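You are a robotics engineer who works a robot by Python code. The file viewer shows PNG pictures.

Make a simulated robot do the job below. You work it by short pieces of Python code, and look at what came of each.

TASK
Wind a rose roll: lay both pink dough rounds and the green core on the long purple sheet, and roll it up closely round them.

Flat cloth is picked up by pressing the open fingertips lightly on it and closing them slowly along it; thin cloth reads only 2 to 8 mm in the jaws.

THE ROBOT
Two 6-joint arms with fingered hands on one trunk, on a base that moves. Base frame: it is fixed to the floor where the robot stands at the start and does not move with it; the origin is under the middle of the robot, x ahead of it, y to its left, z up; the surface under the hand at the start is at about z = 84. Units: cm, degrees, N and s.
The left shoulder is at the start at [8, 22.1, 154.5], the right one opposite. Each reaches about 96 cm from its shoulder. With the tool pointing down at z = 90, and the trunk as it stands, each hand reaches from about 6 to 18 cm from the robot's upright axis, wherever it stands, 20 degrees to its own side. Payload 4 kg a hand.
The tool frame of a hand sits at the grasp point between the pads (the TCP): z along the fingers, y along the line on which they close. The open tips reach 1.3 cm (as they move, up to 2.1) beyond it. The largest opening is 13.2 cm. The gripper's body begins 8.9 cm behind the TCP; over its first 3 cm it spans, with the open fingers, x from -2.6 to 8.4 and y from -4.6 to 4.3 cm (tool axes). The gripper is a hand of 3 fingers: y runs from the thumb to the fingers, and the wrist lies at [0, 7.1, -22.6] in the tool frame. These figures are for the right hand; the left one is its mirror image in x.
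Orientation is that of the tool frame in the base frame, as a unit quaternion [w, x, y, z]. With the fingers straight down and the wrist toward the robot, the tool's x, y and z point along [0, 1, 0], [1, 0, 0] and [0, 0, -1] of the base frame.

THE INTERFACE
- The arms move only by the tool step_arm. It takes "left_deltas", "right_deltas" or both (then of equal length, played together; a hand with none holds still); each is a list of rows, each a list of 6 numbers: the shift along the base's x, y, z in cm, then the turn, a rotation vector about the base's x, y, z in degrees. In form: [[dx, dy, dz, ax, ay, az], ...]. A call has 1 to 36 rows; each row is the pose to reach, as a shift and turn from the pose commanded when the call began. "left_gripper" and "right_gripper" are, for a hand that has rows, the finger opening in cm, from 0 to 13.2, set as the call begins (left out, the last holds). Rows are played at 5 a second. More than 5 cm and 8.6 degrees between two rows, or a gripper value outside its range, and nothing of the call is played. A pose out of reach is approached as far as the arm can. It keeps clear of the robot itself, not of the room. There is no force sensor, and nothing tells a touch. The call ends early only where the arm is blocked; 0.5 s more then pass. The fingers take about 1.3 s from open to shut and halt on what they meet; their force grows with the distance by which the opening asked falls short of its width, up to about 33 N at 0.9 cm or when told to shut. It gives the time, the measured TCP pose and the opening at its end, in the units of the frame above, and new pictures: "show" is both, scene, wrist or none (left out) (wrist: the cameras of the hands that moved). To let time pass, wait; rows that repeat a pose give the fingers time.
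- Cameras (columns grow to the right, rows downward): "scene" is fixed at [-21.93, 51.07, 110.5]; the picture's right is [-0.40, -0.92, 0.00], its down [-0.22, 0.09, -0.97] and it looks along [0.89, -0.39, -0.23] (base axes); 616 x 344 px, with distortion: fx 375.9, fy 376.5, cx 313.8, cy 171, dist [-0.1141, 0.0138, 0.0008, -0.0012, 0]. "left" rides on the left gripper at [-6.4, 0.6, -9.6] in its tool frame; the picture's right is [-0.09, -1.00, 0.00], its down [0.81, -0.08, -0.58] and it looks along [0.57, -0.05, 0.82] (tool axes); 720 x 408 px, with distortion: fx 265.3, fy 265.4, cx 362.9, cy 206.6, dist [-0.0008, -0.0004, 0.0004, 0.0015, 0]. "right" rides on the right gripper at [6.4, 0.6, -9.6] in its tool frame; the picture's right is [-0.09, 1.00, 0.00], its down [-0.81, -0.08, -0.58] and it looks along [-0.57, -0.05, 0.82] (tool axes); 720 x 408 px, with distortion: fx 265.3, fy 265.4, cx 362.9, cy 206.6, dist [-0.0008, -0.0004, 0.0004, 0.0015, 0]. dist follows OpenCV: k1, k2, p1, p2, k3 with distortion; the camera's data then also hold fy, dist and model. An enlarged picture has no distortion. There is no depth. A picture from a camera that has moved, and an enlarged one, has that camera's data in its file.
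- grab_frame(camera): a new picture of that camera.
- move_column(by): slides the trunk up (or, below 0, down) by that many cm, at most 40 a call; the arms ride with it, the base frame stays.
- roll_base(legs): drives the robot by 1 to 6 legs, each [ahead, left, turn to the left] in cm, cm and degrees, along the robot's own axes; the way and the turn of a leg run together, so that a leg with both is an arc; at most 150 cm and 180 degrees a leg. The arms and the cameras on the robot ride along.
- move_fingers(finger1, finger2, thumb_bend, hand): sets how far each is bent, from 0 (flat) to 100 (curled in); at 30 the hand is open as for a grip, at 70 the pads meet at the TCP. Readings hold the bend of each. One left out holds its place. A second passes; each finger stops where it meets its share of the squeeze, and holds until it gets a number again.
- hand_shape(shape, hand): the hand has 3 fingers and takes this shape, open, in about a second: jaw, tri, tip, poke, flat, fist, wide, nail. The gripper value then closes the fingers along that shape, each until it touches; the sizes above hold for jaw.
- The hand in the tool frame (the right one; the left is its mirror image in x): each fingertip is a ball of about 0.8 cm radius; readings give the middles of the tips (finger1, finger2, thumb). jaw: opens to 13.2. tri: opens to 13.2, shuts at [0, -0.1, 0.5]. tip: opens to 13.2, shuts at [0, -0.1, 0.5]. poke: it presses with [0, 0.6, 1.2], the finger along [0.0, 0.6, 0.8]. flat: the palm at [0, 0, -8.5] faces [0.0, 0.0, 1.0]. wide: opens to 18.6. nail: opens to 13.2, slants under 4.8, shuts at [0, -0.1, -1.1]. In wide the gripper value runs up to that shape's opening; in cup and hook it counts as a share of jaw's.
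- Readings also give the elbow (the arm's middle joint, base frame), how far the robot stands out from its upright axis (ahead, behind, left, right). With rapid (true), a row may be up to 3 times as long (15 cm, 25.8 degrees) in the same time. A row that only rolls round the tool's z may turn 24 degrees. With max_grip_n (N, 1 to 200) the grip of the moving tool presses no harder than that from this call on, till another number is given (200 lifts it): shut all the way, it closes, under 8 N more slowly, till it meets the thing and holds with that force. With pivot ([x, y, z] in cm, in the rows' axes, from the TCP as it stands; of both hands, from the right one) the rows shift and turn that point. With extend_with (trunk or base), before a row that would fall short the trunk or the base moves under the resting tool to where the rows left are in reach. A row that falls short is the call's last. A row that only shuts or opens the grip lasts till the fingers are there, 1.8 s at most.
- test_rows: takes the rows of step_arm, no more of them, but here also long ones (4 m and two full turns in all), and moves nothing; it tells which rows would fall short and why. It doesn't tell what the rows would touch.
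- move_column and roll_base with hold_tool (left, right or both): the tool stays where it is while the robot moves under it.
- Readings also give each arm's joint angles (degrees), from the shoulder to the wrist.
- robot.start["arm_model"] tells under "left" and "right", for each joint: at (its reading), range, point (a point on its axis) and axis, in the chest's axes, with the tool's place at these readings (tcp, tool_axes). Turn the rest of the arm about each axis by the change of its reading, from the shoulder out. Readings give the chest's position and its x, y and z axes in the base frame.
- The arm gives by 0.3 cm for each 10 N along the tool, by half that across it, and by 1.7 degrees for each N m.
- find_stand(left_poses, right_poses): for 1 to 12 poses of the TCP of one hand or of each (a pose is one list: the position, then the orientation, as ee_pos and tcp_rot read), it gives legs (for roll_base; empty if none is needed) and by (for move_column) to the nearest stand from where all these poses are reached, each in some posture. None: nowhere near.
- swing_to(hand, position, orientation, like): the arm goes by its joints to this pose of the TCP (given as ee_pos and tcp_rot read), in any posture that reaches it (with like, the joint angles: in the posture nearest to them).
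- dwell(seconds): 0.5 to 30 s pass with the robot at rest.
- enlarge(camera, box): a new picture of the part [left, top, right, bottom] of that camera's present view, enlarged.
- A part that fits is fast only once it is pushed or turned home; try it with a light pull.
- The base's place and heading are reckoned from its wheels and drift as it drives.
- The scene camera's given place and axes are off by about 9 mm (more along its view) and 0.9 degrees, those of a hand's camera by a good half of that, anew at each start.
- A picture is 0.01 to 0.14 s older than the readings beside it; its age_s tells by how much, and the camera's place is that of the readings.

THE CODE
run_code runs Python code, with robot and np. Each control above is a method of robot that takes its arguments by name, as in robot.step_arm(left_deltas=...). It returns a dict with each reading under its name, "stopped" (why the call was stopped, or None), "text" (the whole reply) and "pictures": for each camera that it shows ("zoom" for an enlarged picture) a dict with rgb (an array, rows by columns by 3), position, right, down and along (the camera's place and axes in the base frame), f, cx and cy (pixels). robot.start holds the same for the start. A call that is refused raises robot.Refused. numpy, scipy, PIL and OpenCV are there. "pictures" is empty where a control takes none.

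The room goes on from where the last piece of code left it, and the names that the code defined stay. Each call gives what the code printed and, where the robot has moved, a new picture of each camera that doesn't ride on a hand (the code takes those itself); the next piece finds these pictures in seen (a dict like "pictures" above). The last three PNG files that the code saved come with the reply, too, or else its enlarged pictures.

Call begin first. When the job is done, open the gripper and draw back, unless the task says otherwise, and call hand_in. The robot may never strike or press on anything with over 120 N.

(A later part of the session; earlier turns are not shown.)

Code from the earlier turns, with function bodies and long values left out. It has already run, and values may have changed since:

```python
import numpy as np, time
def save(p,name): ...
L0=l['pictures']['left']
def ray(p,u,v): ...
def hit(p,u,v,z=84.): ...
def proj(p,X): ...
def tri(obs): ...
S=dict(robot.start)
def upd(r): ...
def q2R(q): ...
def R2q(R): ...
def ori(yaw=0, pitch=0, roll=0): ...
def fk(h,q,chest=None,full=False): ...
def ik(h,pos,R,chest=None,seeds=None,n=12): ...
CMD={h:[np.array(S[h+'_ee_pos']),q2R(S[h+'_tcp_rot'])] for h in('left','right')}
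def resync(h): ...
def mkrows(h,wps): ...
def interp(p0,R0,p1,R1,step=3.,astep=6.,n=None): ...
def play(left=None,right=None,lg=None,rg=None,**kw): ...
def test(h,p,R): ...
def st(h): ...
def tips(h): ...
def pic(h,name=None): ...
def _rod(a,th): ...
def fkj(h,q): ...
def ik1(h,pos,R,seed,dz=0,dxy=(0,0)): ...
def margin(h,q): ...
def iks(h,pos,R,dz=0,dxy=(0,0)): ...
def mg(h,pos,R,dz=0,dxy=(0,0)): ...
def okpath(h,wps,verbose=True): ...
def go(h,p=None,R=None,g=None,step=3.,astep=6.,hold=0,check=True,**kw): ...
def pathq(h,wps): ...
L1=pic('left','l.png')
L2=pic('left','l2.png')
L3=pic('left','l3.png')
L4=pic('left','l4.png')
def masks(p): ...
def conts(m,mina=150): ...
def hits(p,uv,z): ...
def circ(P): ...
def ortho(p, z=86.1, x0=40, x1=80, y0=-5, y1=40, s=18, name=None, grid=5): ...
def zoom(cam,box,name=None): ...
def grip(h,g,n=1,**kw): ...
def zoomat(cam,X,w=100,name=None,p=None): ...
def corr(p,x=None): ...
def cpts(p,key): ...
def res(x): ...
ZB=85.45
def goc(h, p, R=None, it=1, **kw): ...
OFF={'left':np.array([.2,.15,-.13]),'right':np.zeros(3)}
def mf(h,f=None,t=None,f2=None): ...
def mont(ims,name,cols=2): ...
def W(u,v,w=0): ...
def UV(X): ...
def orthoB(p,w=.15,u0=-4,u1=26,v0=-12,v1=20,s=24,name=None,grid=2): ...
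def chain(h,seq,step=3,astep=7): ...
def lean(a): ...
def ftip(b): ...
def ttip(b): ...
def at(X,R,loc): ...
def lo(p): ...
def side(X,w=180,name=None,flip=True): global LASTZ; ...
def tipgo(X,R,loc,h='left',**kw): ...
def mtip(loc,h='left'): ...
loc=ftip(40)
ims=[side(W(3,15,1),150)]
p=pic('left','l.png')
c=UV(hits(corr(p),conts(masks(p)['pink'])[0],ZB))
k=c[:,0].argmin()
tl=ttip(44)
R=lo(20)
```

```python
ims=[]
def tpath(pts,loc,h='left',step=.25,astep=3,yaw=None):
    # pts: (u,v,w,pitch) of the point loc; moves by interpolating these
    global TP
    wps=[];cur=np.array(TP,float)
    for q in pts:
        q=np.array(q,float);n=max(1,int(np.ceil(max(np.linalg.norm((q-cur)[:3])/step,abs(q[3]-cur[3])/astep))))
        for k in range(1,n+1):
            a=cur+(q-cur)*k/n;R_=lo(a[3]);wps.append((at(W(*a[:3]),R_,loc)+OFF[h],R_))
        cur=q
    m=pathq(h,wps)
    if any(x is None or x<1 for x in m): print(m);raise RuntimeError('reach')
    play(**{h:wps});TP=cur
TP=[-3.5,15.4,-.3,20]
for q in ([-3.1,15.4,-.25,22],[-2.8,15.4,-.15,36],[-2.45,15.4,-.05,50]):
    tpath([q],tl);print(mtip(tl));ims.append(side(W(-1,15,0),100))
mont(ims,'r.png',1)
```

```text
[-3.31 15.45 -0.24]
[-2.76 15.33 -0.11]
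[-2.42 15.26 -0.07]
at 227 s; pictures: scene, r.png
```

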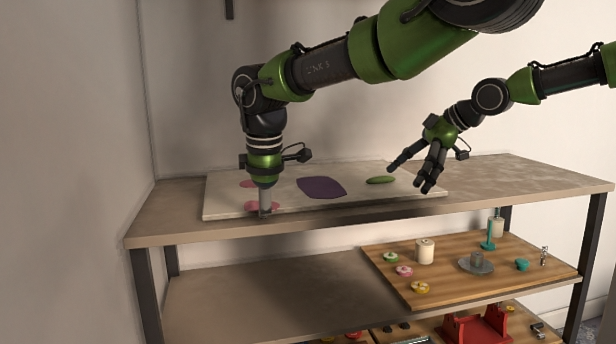

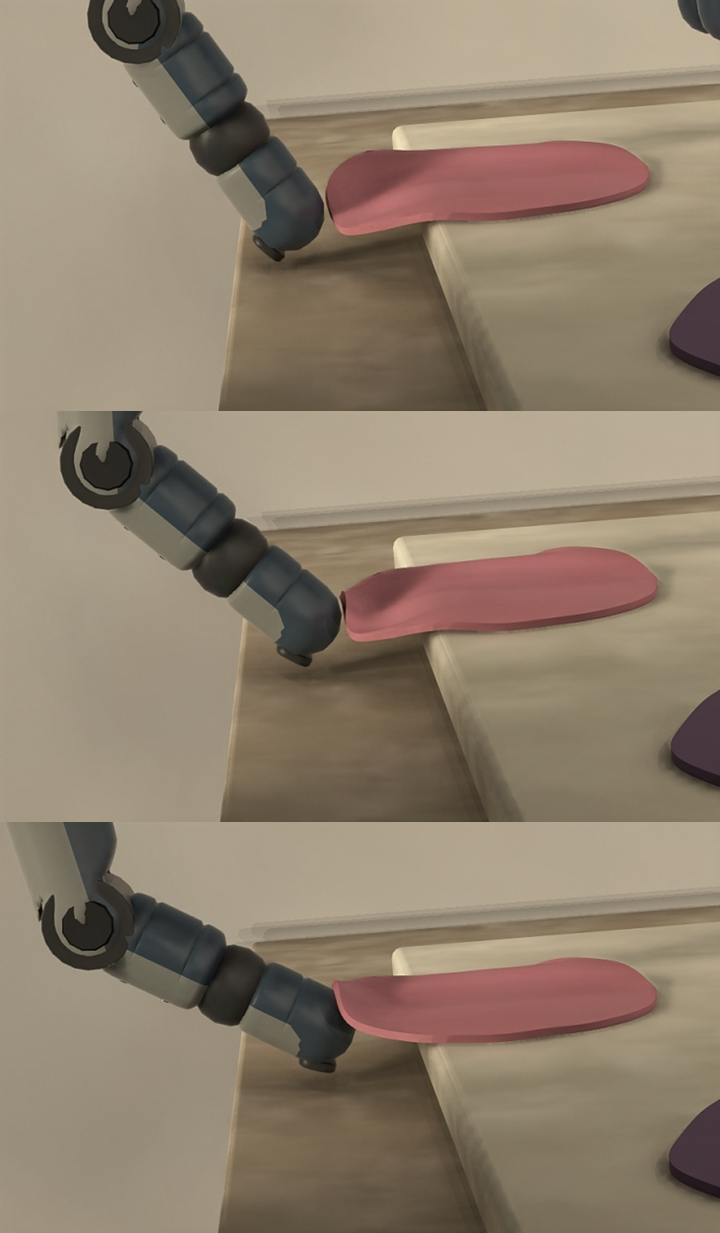

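```python
ims=[]
tpath([[-1.85,15.4,0,50]],tl);ims.append(side(W(0,15,1),120))
for b in (47,50):
    mf('left',None,b);print(UV(tips('left'))[2],S['left_bend'])
ims.append(side(W(0,15,1),120))
for b in (53,56):
    mf('left',None,b);print(UV(tips('left'))[2],S['left_bend'])
ims.append(side(W(0,15,1),120))
mont(ims,'r.png',1)
```

```text
[-1.61 15.36  0.56] [40.0, 40.0, 47.0]
[-1.25 15.33  0.89] [40.0, 40.0, 50.0]
[-0.95 15.33  1.27] [40.0, 40.0, 53.0]
[-0.56 15.32  1.67] [40.0, 40.0, 56.0]
at 231 s; pictures: scene, r.png
```

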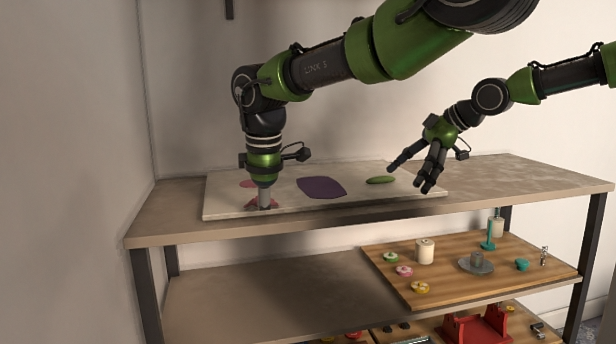

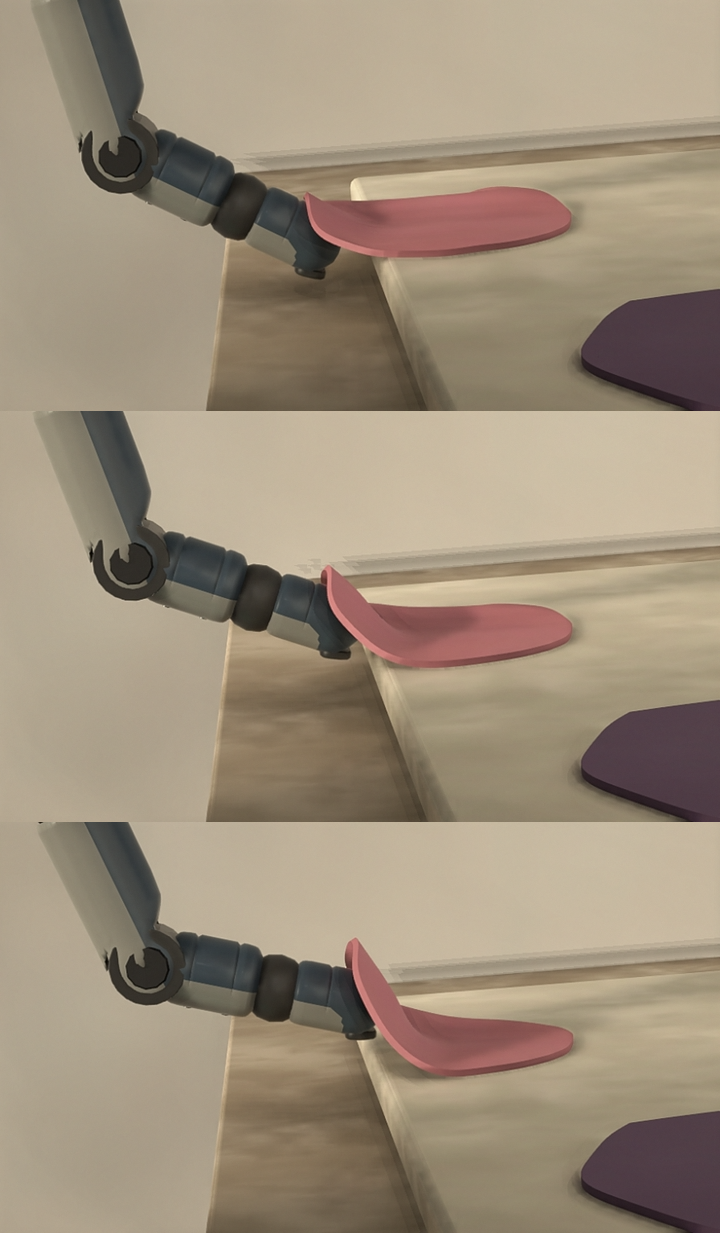

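```python
def retip(loc,h='left',pitch=None):
    global TP
    x=UV(CMD[h][0]-OFF[h]+CMD[h][1].apply(loc));TP=np.r_[x,TP[3] if pitch is None else pitch]
retip(ttip(56));T0=TP.copy();print(T0)
for b,pt in ((59,48),(62,46),(65,44),(68,42)):
    mf('left',None,b);retip(ttip(b));tpath([[T0[0],T0[1],T0[2],pt]],ttip(b))
ims=[side(W(0,15,2),120)]
for b in (55,64,68,71):
    mf('left',b,None);print(S['left_bend'],S['left_finger_gap'],S['left_fingertips'])
ims.append(side(W(0,15,2),120))
mf('left',73,None);print(S['left_bend'],S['left_finger_gap'],S['left_fingertips'])
ims.append(side(W(0,15,2),120))
mont(ims,'r.png',1);zoom('left',[250,90,490,290],'l.png')
```

```text
[-0.56 15.4   1.54 50.  ]
[54.0, 54.0, 68.0] 3.25 [[-1.18, 3.41, 0.61], [1.22, 3.47, 0.58], [-0.06, -1.33, 0.44]]
[64.0, 64.0, 68.0] 1.73 [[-1.26, 1.75, 0.61], [1.2, 1.71, 0.64], [-0.06, -1.33, 0.44]]
[68.0, 68.0, 68.0] 1.18 [[-1.17, 1.23, 0.58], [1.17, 1.27, 0.6], [-0.06, -1.33, 0.44]]
[71.0, 71.0, 68.0] 0.69 [[-1.19, 0.59, 0.33], [1.18, 0.6, 0.42], [-0.06, -1.33, 0.44]]
[73.0, 73.0, 68.0] 0.43 [[-1.17, 0.35, 0.21], [1.18, 0.32, 0.21], [-0.06, -1.33, 0.44]]
at 244 s; pictures: scene, r.png, l.png
```

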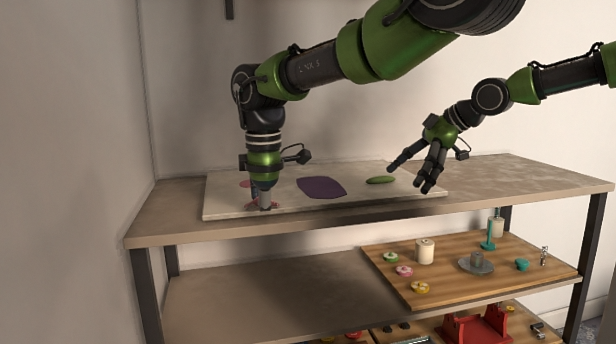

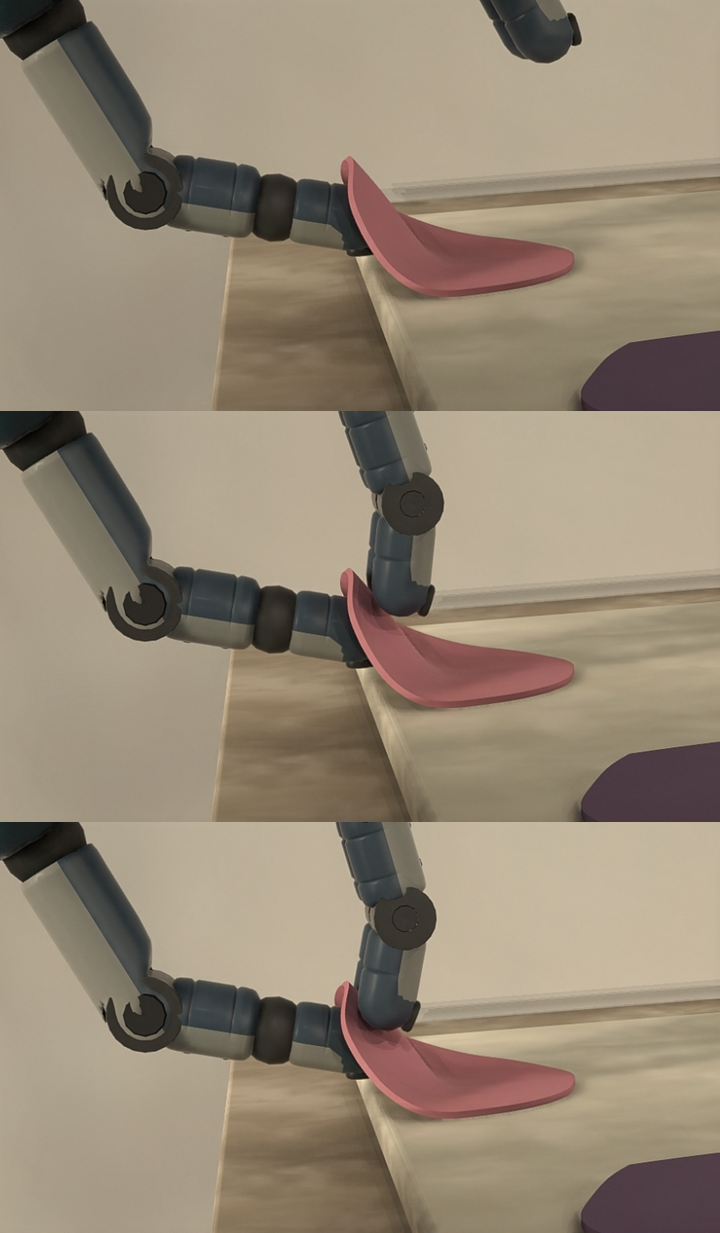

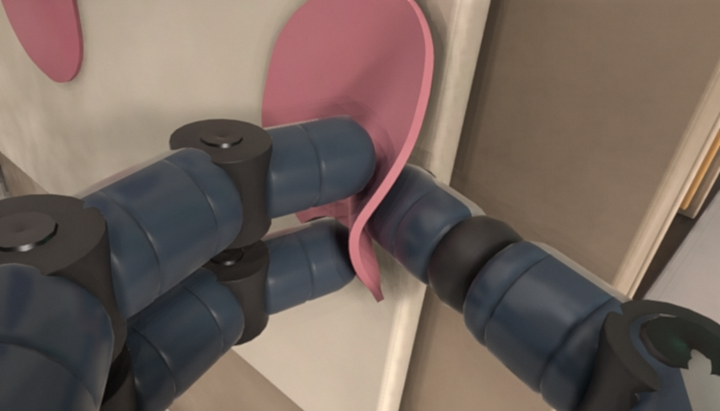

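```python
mf('left',None,70);print(S['left_bend'],S['left_finger_gap'],S['left_fingertips'])
tl=ttip(70);retip(tl);print(TP)
tpath([[0.5,15.4,3.5,45]],tl,step=.4);ims=[side(W(2,15,3),160)]
tpath([[2,15.4,7.5,55]],tl,step=.5);ims.append(side(W(3,15,4),160))
mont(ims,'r.png',1);pic('left','l.png');print(S['left_finger_gap'])
```

```text
[72.0, 72.0, 70.0] 0.36 [[-1.25, 0.36, 0.22], [1.19, 0.36, 0.16], [-0.01, -1.17, 0.57]]
[-0.31 15.4   1.76 42.  ]
0.36
at 249 s; pictures: scene, r.png, l.png
```

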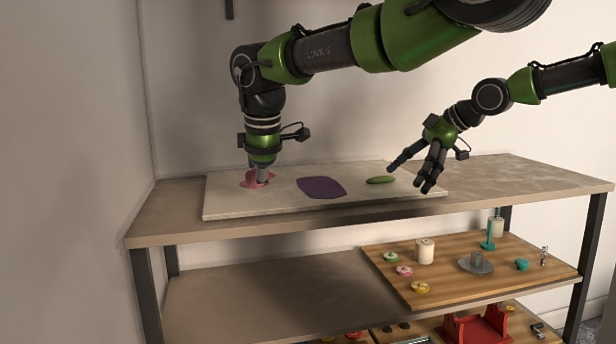

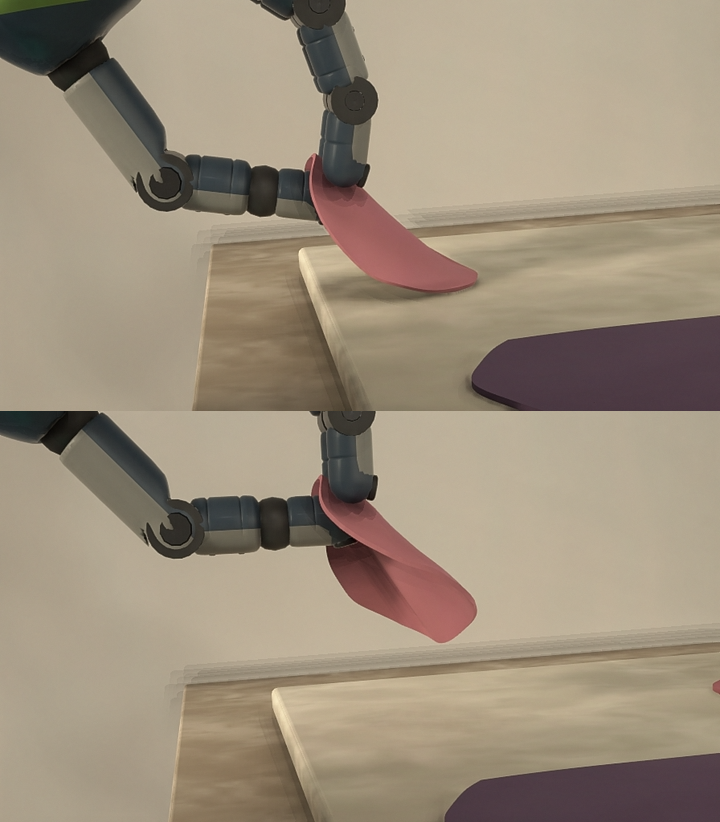

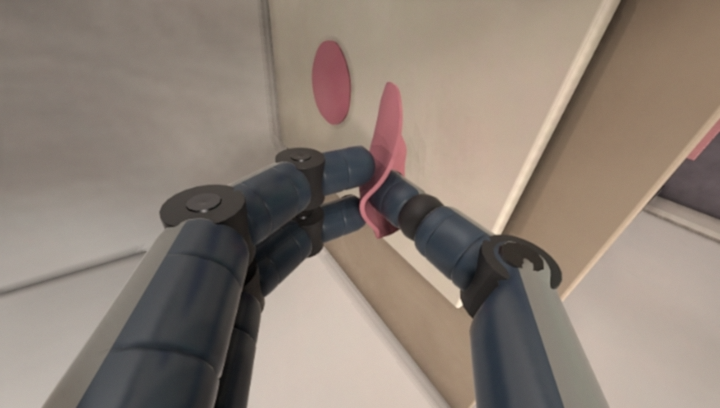

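```python
tpath([[6,5,7.5,52],[13.5,.1,7.5,50]],tl,step=1.2)
tpath([[13.4,.1,5.2,47]],tl,step=.5);ims=[side(W(14,0,3),260)]
tpath([[13.1,.1,3.6,45],[12.5,.1,1.9,42]],tl,step=.3);ims.append(side(W(14,0,2),260));print(mtip(tl))
mont(ims,'r.png',1);p=pic('left','l.png');zoom('scene',[280,160,370,210],'z.png')
```

```text
[12.49  0.1   2.  ]
at 258 s; pictures: scene, r.png, l.png, z.png
```

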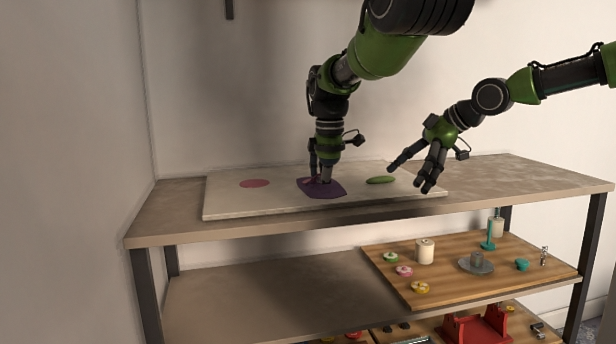

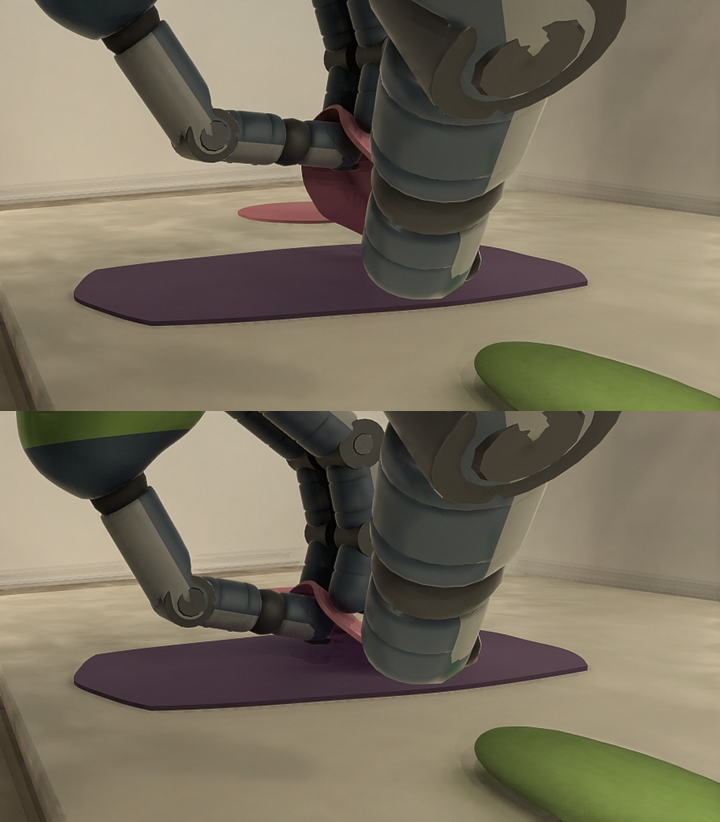

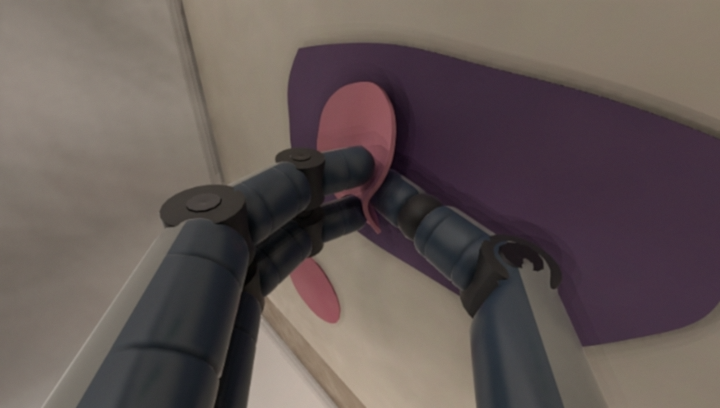

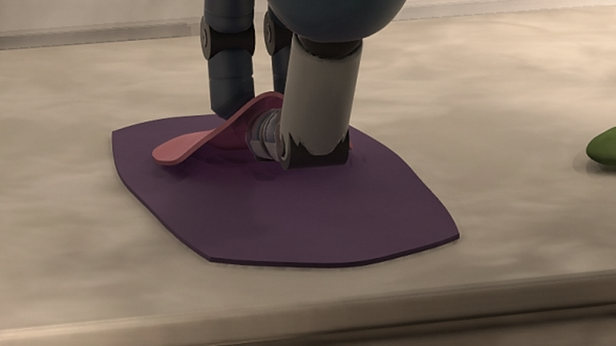

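```python
go('right',W(2,-19,7),ori(168,0,-36));go('right',W(13,-19,7),ori(168,0,-36));st('right')
side(W(14,0,1),200,'r.png');orthoB(corr(p),.3,u0=6,u1=24,v0=-8,v1=8,s=36,name='o.png')
```

```text
right pos [53.17 -4.1  92.66] err [-0.46 -0.35  0.21] rot err [0.14 0.41 0.19] gap 13.18 bend [30.0, 30.0, 30.0] q [-10.2, -1.5, 0.0, 82.2, 20.2, -31.4, -156.8]
at 260 s; pictures: scene, r.png, o.png
```

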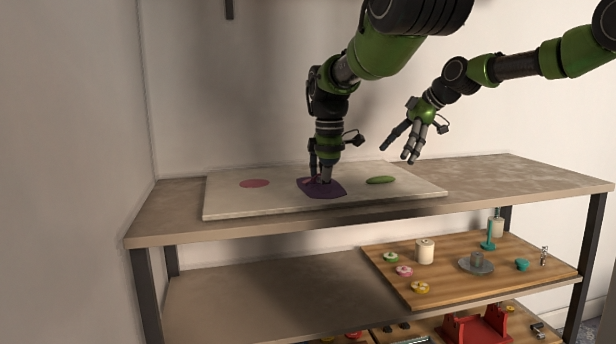

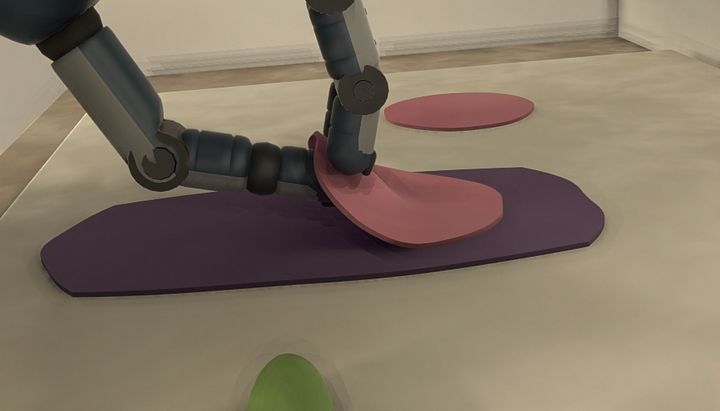

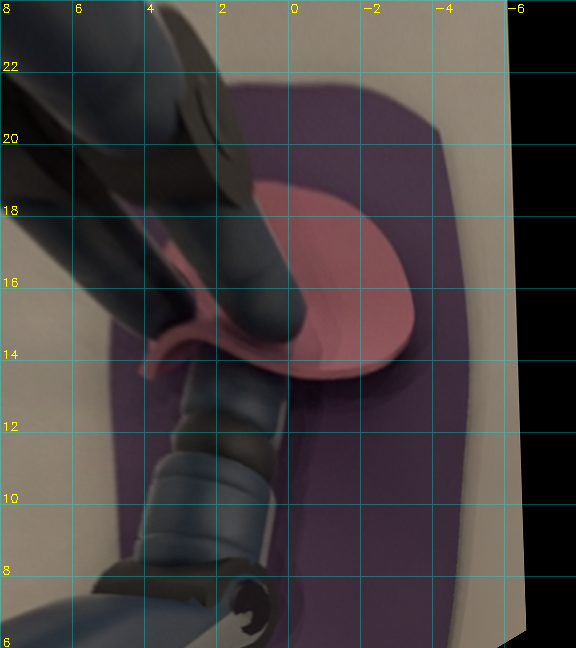

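```python
tpath([[11.7,.1,1.55,42]],tl,step=.25)
mf('left',62,None);mf('left',45,None);print(UV(tips('left')))
ims=[side(W(14,0,1),200)]
tpath([[10.3,.1,1.5,42],[8.5,.1,1.7,40]],tl,step=.3);ims.append(side(W(14,0,1),200))
tpath([[8,.1,5,30]],tl,step=1)
mont(ims,'r.png',1);p=pic('left','l.png');orthoB(corr(p),.3,u0=2,u1=24,v0=-8,v1=8,s=30,name='o.png')
```

```text
[[16.07 -1.2   5.28]
 [15.96  1.31  5.34]
 [11.7  -0.02  1.53]]
at 267 s; pictures: scene, r.png, l.png, o.png
```

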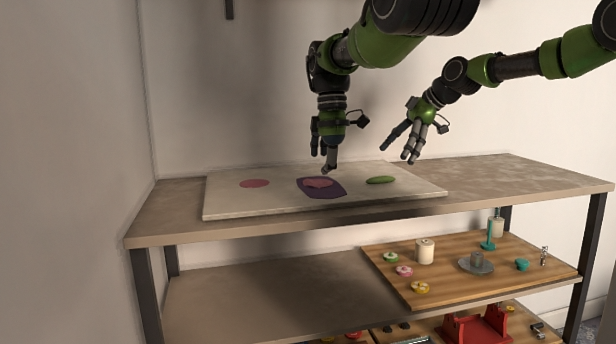

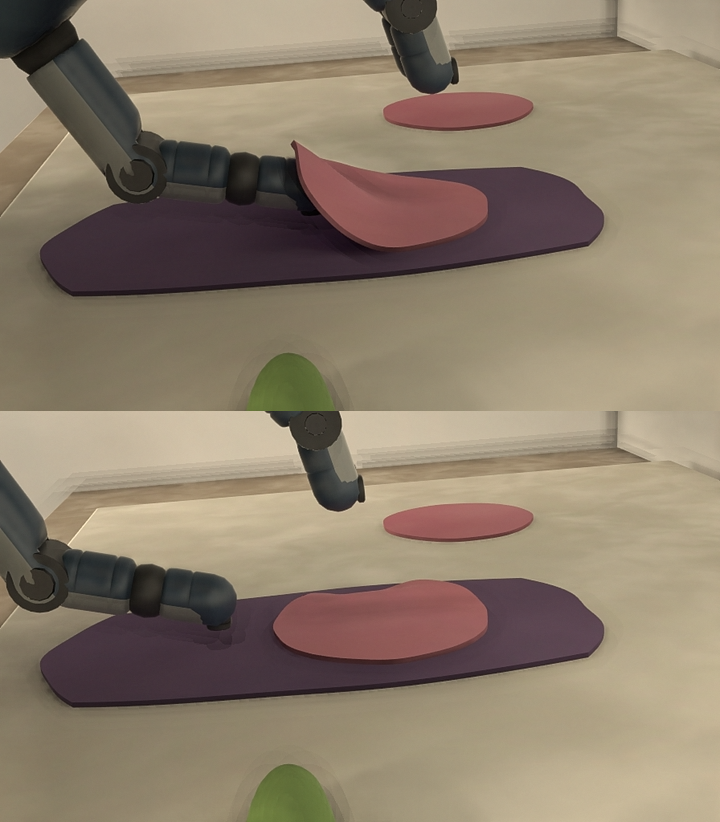

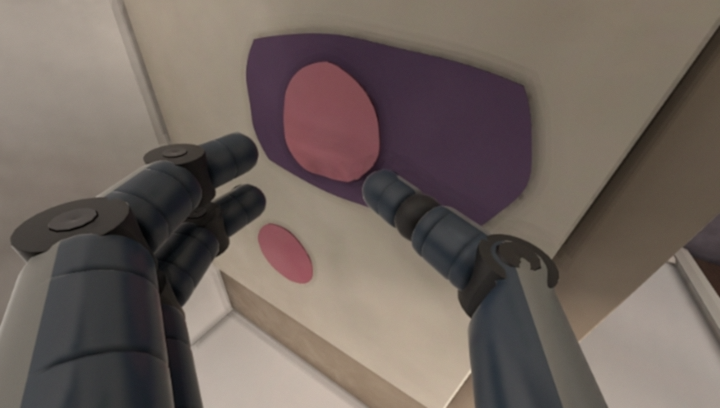

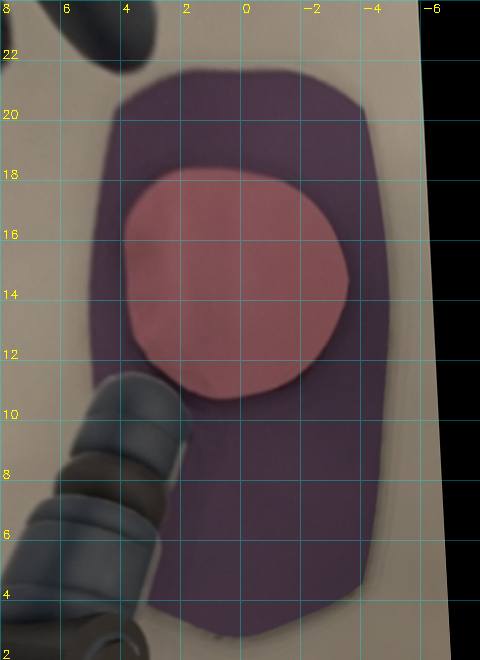

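```python
tpath([[4,0,6,17]],tl,step=1.5);mf('left',40,94)
loc=ftip(40);retip(loc)
go('right',W(4,-19,7),ori(168,0,-36))
tpath([[7.2,0,2.5,17]],loc,step=1.2);tpath([[7.2,0,1.2,17],[7.2,0,.76,17]],loc,step=.25);print(mtip(loc))
ims=[side(W(6,0,1),280)]
tpath([[4.7,0,.76,17]],loc,step=.25);print(mtip(loc));ims.append(side(W(6,0,1),280))
mont(ims,'r.png',1);p=pic('left');orthoB(corr(p),.15,u0=-4,u1=22,v0=-8,v1=8,s=26,name='o.png')
```

```text
[ 7.24 -0.06  0.93]
[4.78 0.03 0.91]
at 277 s; pictures: scene, r.png, o.png
```

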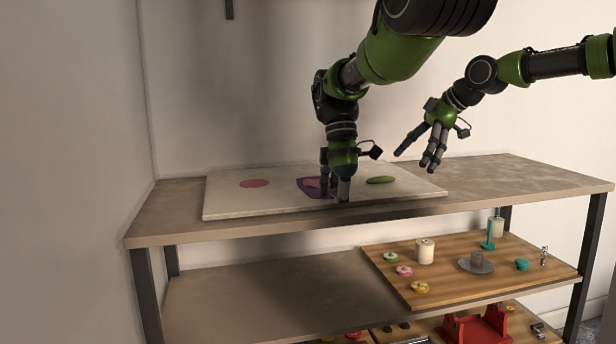

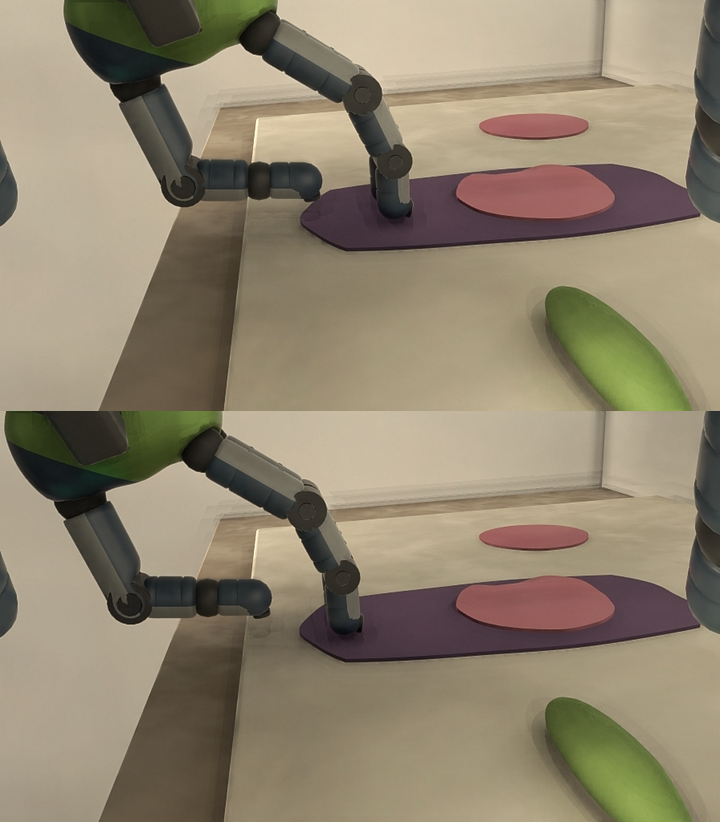

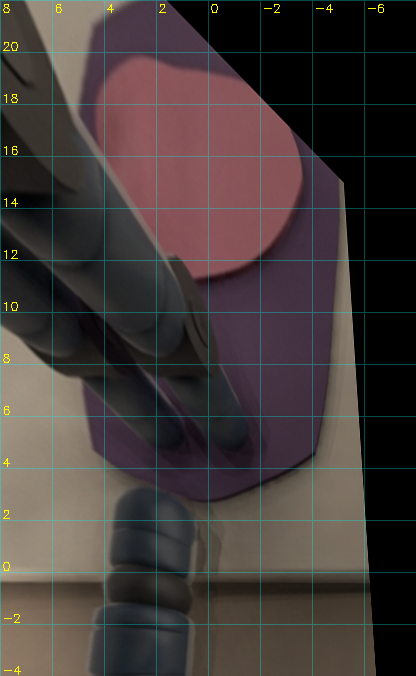

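```python
tpath([[4.7,0,2,17],[7.4,0,2,17]],loc,step=.8);tpath([[7.4,0,1.1,17],[7.4,0,.58,17]],loc,step=.2);print(mtip(loc),S['left_bend'])
ims=[side(W(5,0,1),200)]
tpath([[5.6,0,.58,17]],loc,step=.15);print(mtip(loc),S['left_bend']);ims.append(side(W(5,0,1),200))
mont(ims,'r.png',1)
```

```text
[ 7.48 -0.11  0.69] [40.0, 40.0, 94.0]
[ 5.65 -0.08  0.85] [39.0, 39.0, 94.0]
at 283 s; pictures: scene, r.png
```

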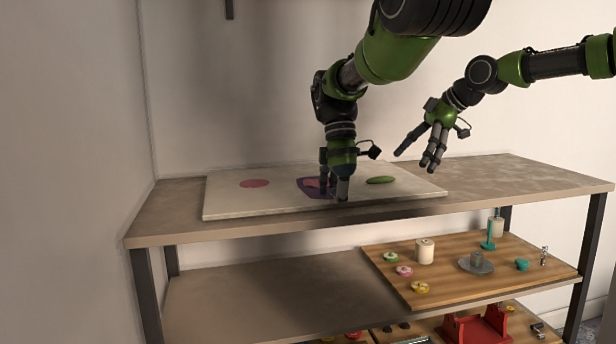

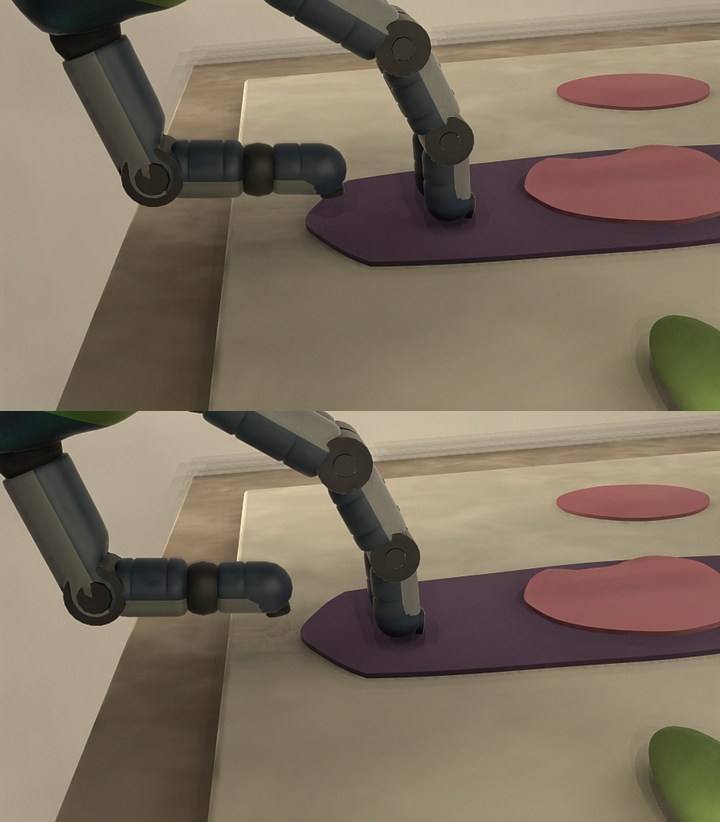

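```python
tpath([[5.6,0,4,17]],loc,step=.8);tpath([[12,0,6,24]],loc,step=1.5)
mf('left',64,94);loc=ftip(64);retip(loc);print(S['left_bend'],S['left_fingertips'])
go('right',W(13,-19,7),ori(168,0,-36))
tpath([[23.0,0,5,28]],loc,step=1.5);tpath([[23.0,0,1.4,28]],loc,step=.8)
for w in (1.1,.95,.82):
    tpath([[23,0,w,28]],loc);print(w,mtip(loc))
ims=[side(W(18,0,1),220)]
tpath([[21.0,0,.82,28]],loc,step=.15);print(mtip(loc),S['left_bend']);ims.append(side(W(18,0,1),220))
mont(ims,'r.png',1);pic('left','l.png')
```

```text
[63.0, 63.0, 94.0] [[-1.16, 1.87, 0.47], [1.27, 1.92, 0.54], [0.04, 2.06, -1.86]]
[21, 17, 12, 7, None]
Traceback (most recent call last):
  File "code43", line 5, in <module>
    tpath([[23.0,0,5,28]],loc,step=1.5);tpath([[23.0,0,1.4,28]],loc,step=.8)
                                        ~~~~~^^^^^^^^^^^^^^^^^^^^^^^^^^^^^^^
  File "code34", line 13, in tpath
    if any(x is None or x<1 for x in m): print(m);raise RuntimeError('reach')
                                                  ^^^^^^^^^^^^^^^^^^^^^^^^^^^
RuntimeError: reach
at 291 s; pictures: scene
```

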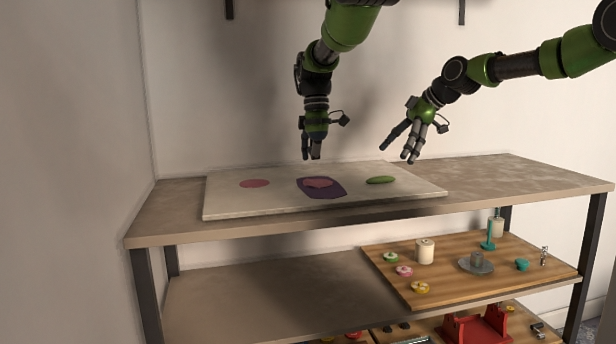

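```python
def column(by):
    old={h:np.array(S[h+'_ee_pos'])-CMD[h][0] for h in CMD}
    r=upd(robot.move_column(by=by,hold_tool='both'))
    print('column',r['stopped'],S['chest position'],S['trunk travel left (down, up)'])
    for h in CMD: print(h,np.array(S[h+'_ee_pos'])-CMD[h][0],old[h])
column(-3.5)
tpath([[23.0,0,4,28]],loc,step=.8);print(mtip(loc));st('left');st('right')
```

```text
column None [0.34, -0.02, 154.67] [-79.8, 4.2]
left [-0.21 -0.22  0.04] [-0.23 -0.19  0.07]
right [-0.54 -0.26  0.28] [-0.58 -0.27  0.28]
[23.23 -0.09  4.1 ]
left pos [65.23 13.37 89.14] err [-0.05 -0.18  0.19] rot err [ 0.08 -0.36  0.03] gap 1.09 bend [64.0, 64.0, 94.0] q [-8.6, 26.8, 0.0, 51.9, -0.5, -90.3, -1.4]
right pos [53.21 -4.03 92.79] err [-0.42 -0.28  0.34] rot err [0.31 0.26 0.06] gap 13.18 bend [30.0, 30.0, 30.0] q [-10.4, -2.7, 0.0, 89.2, 17.1, -36.8, -153.1]
at 294 s; pictures: scene
```

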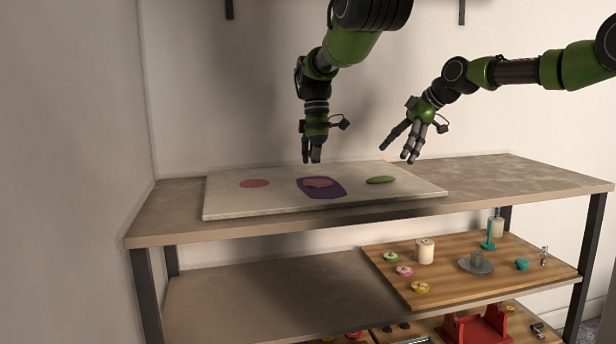

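```python
tpath([[22.8,0.05,1.5,28]],loc,step=.8)
for w in (1.1,.95,.8):
    tpath([[22.8,0.05,w,28]],loc);print(w,mtip(loc))
ims=[side(W(18,0,1),220)]
tpath([[20.8,0.05,.8,28]],loc,step=.15);print(mtip(loc),S['left_bend']);ims.append(side(W(18,0,1),220))
mont(ims,'r.png',1);pic('left','l.png')
```

```text
1.1 [22.94 -0.15  1.11]
0.95 [22.92 -0.04  1.  ]
0.8 [22.77 -0.02  0.81]
[20.95 -0.13  0.74] [63.0, 66.0, 94.0]
at 301 s; pictures: scene, r.png, l.png
```

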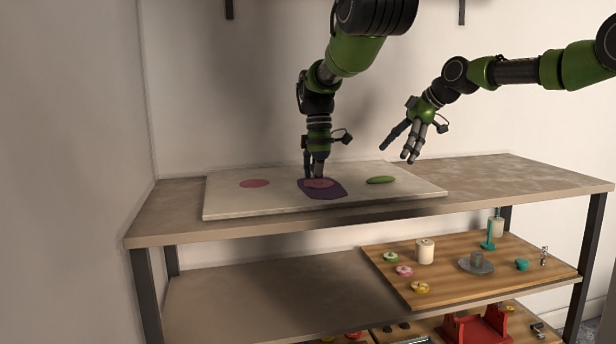

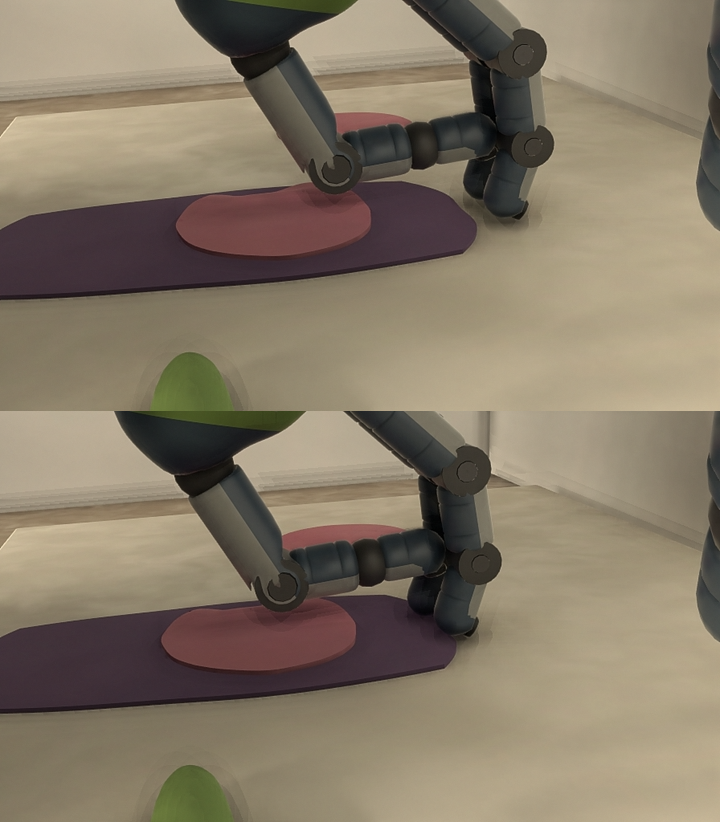

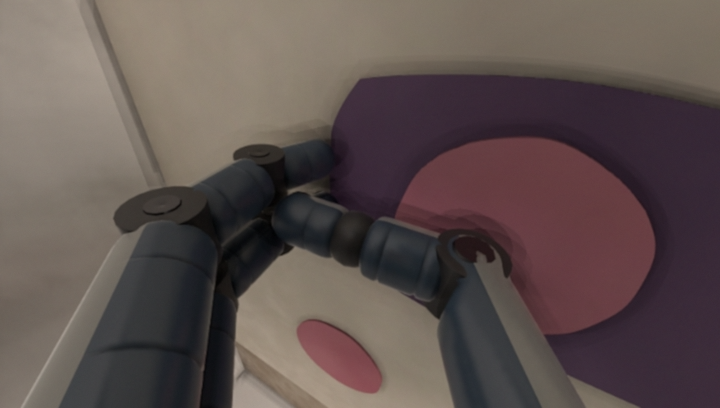

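```python
tpath([[18.8,0.05,.82,27]],loc,step=.15);print(mtip(loc),S['left_bend'],UV(tips('left')));ims=[side(W(11,0,1),330)]
p=pic('left');orthoB(corr(p),.15,u0=-4,u1=22,v0=-8,v1=8,s=26,name='o.png')
mont(ims,'r.png',1);zoom('scene',[280,165,380,220],'z.png')
```

```text
[18.84 -0.05  0.83] [63.0, 63.0, 94.0] [[19.05 -1.19  0.85]
 [19.03  1.12  0.84]
 [17.97 -0.01  3.06]]
at 304 s; pictures: scene, o.png, r.png, z.png
```

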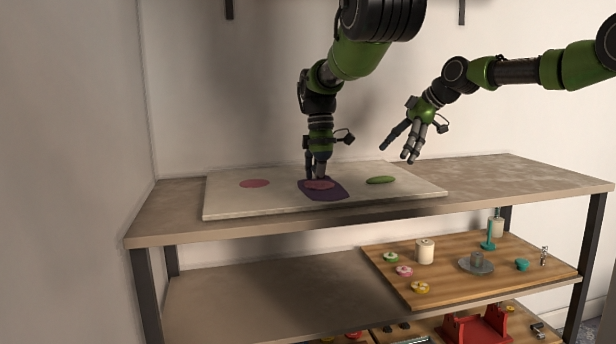

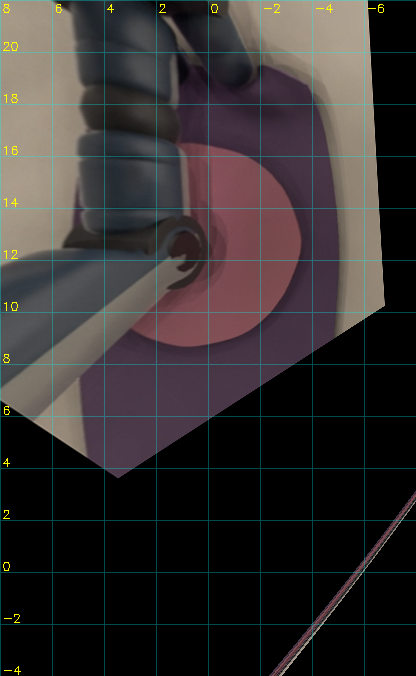

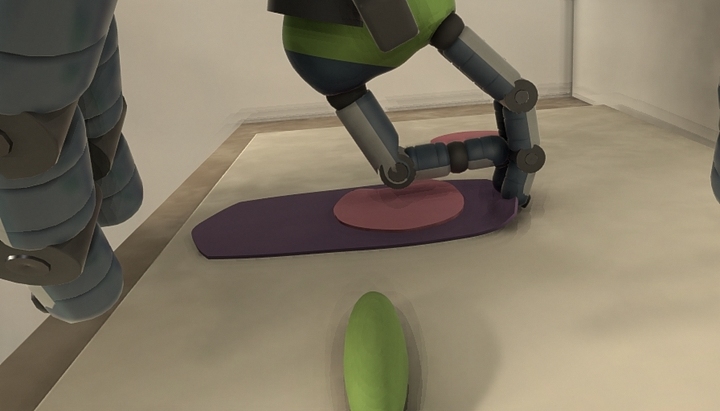

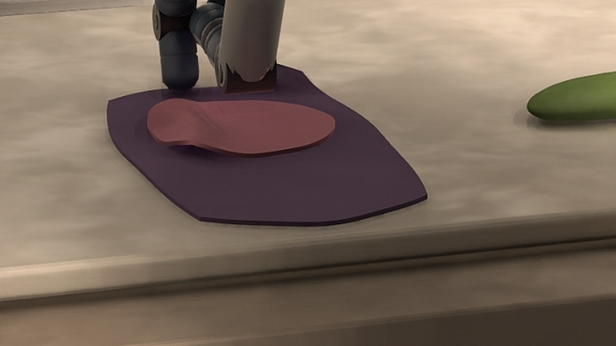

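```python
tpath([[17.3,0.05,.82,27]],loc,step=.12);print(mtip(loc));ims=[side(W(16,0,1),160)]
tpath([[15.85,0.05,.82,27]],loc,step=.12);print(mtip(loc));ims.append(side(W(15,0,1),160))
tpath([[16.6,0.05,1.2,27],[17,0.05,4,27]],loc,step=.4);ims.append(side(W(15,0,1),160))
tpath([[9,0,8,33]],loc,step=1.5);mf('left',35,35)
p=pic('left');orthoB(corr(p),.1,u0=-4,u1=20,v0=-8,v1=8,s=30,name='o.png')
mont(ims,'r.png',1);zoom('scene',[280,165,380,220],'z.png')
```

```text
[17.53 -0.08  0.88]
[15.98 -0.13  0.8 ]
at 316 s; pictures: scene, o.png, r.png, z.png
```

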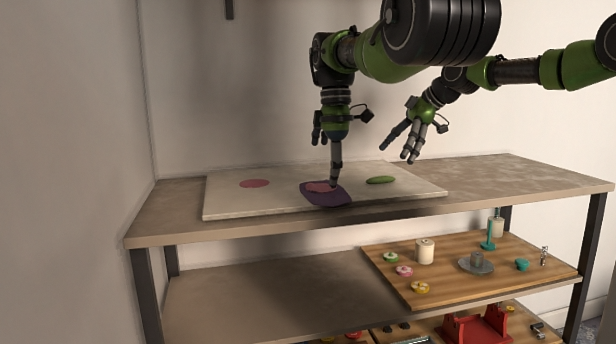

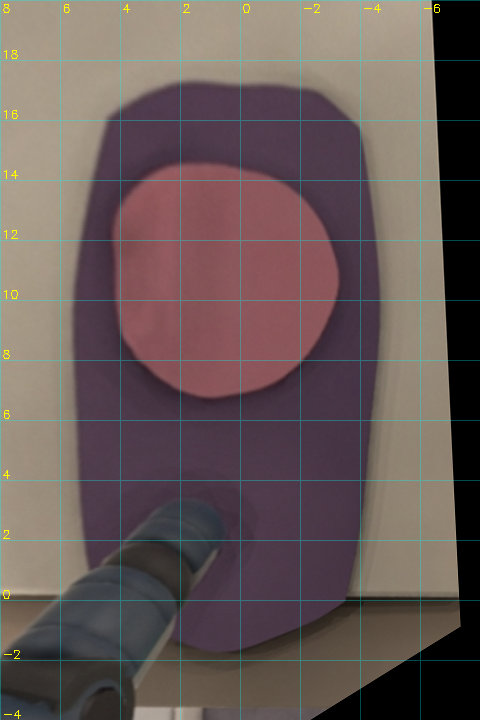

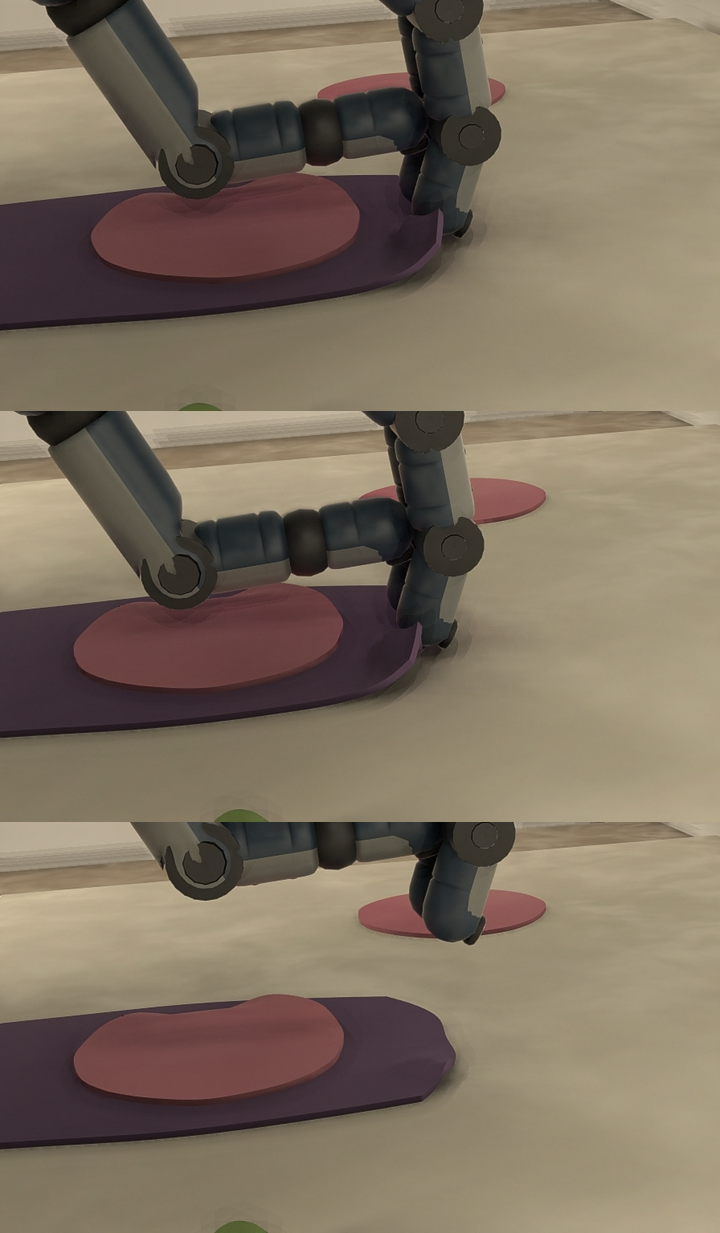

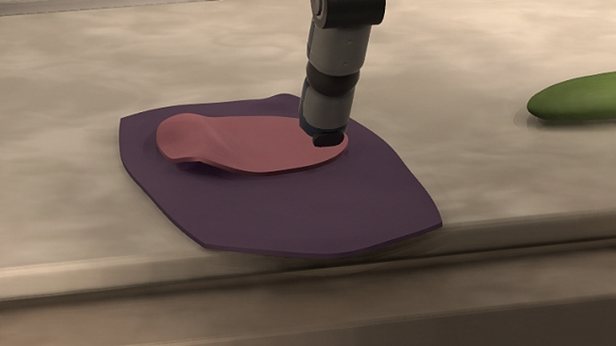

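```python
mf('left',40,94);loc=ftip(40);retip(loc)
tpath([[20.3,15.3,5,22]],loc,step=2);tpath([[20.3,15.3,1.5,19]],loc,step=1)
for w in (1.05,.9,.7):
    tpath([[20.3,15.3,w,19]],loc);print(w,mtip(loc))
ims=[side(W(16,15,1),200)]
tpath([[14,15.3,.72,19]],loc,step=.3);print(mtip(loc),S['left_bend']);ims.append(side(W(16,15,1),200))
mont(ims,'r.png',1);p=pic('left');orthoB(corr(p),.1,u0=6,u1=24,v0=8,v1=22,s=30,name='o.png')
```

```text
1.05 [20.42 15.31  1.05]
0.9 [20.47 15.16  0.9 ]
0.7 [20.35 15.16  0.96]
[14.03 15.28  0.84] [39.0, 39.0, 94.0]
at 327 s; pictures: scene, r.png, o.png
```

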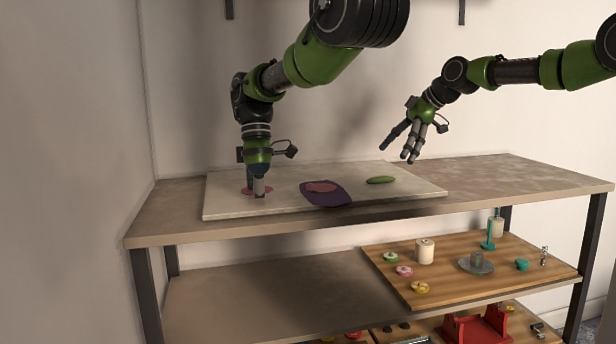

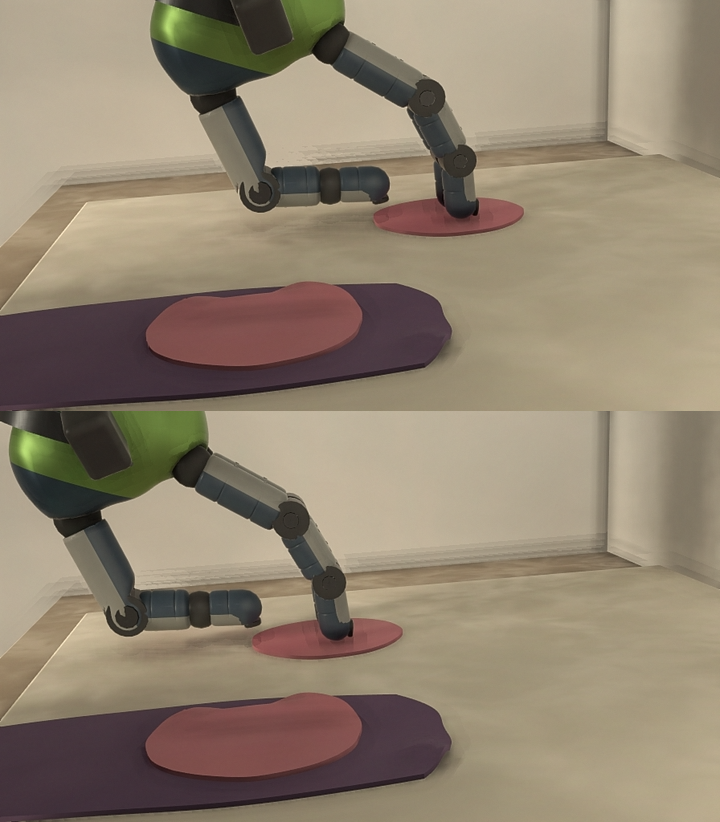

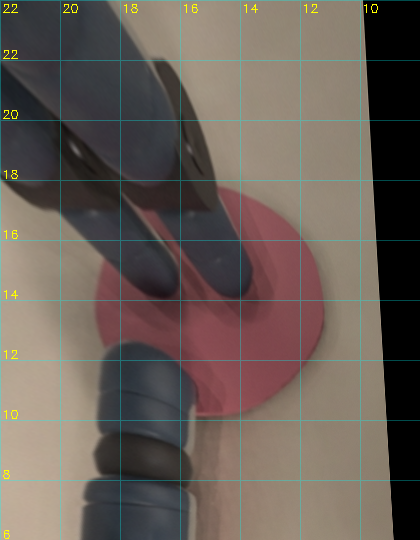

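```python
go('right',W(0,-19,7),ori(168,0,-36));go('right',W(-1,-15,4.5),ori(168,0,-42))
tpath([[7,15.3,.73,19],[1.5,15.3,.76,20]],loc,step=.3);print(mtip(loc),S['left_bend'])
tpath([[1.5,15.3,2.5,20]],loc,step=.6)
p=pic('left');orthoB(corr(p),.0,u0=-5,u1=8,v0=8,v1=22,s=36,name='o.png');side(W(1,15,0),120,'r.png')
c=UV(hits(corr(p),conts(masks(p)['pink'])[0],ZB));k=c[:,0].argmin();print(c[k],c.min(0),c.max(0))
```

```text
[ 1.65 15.2   0.85] [39.0, 39.0, 94.0]
[-2.04 15.51  0.  ] [-2.04 11.27  0.  ] [ 5.77 18.9   0.  ]
at 340 s; pictures: scene, o.png, r.png
```

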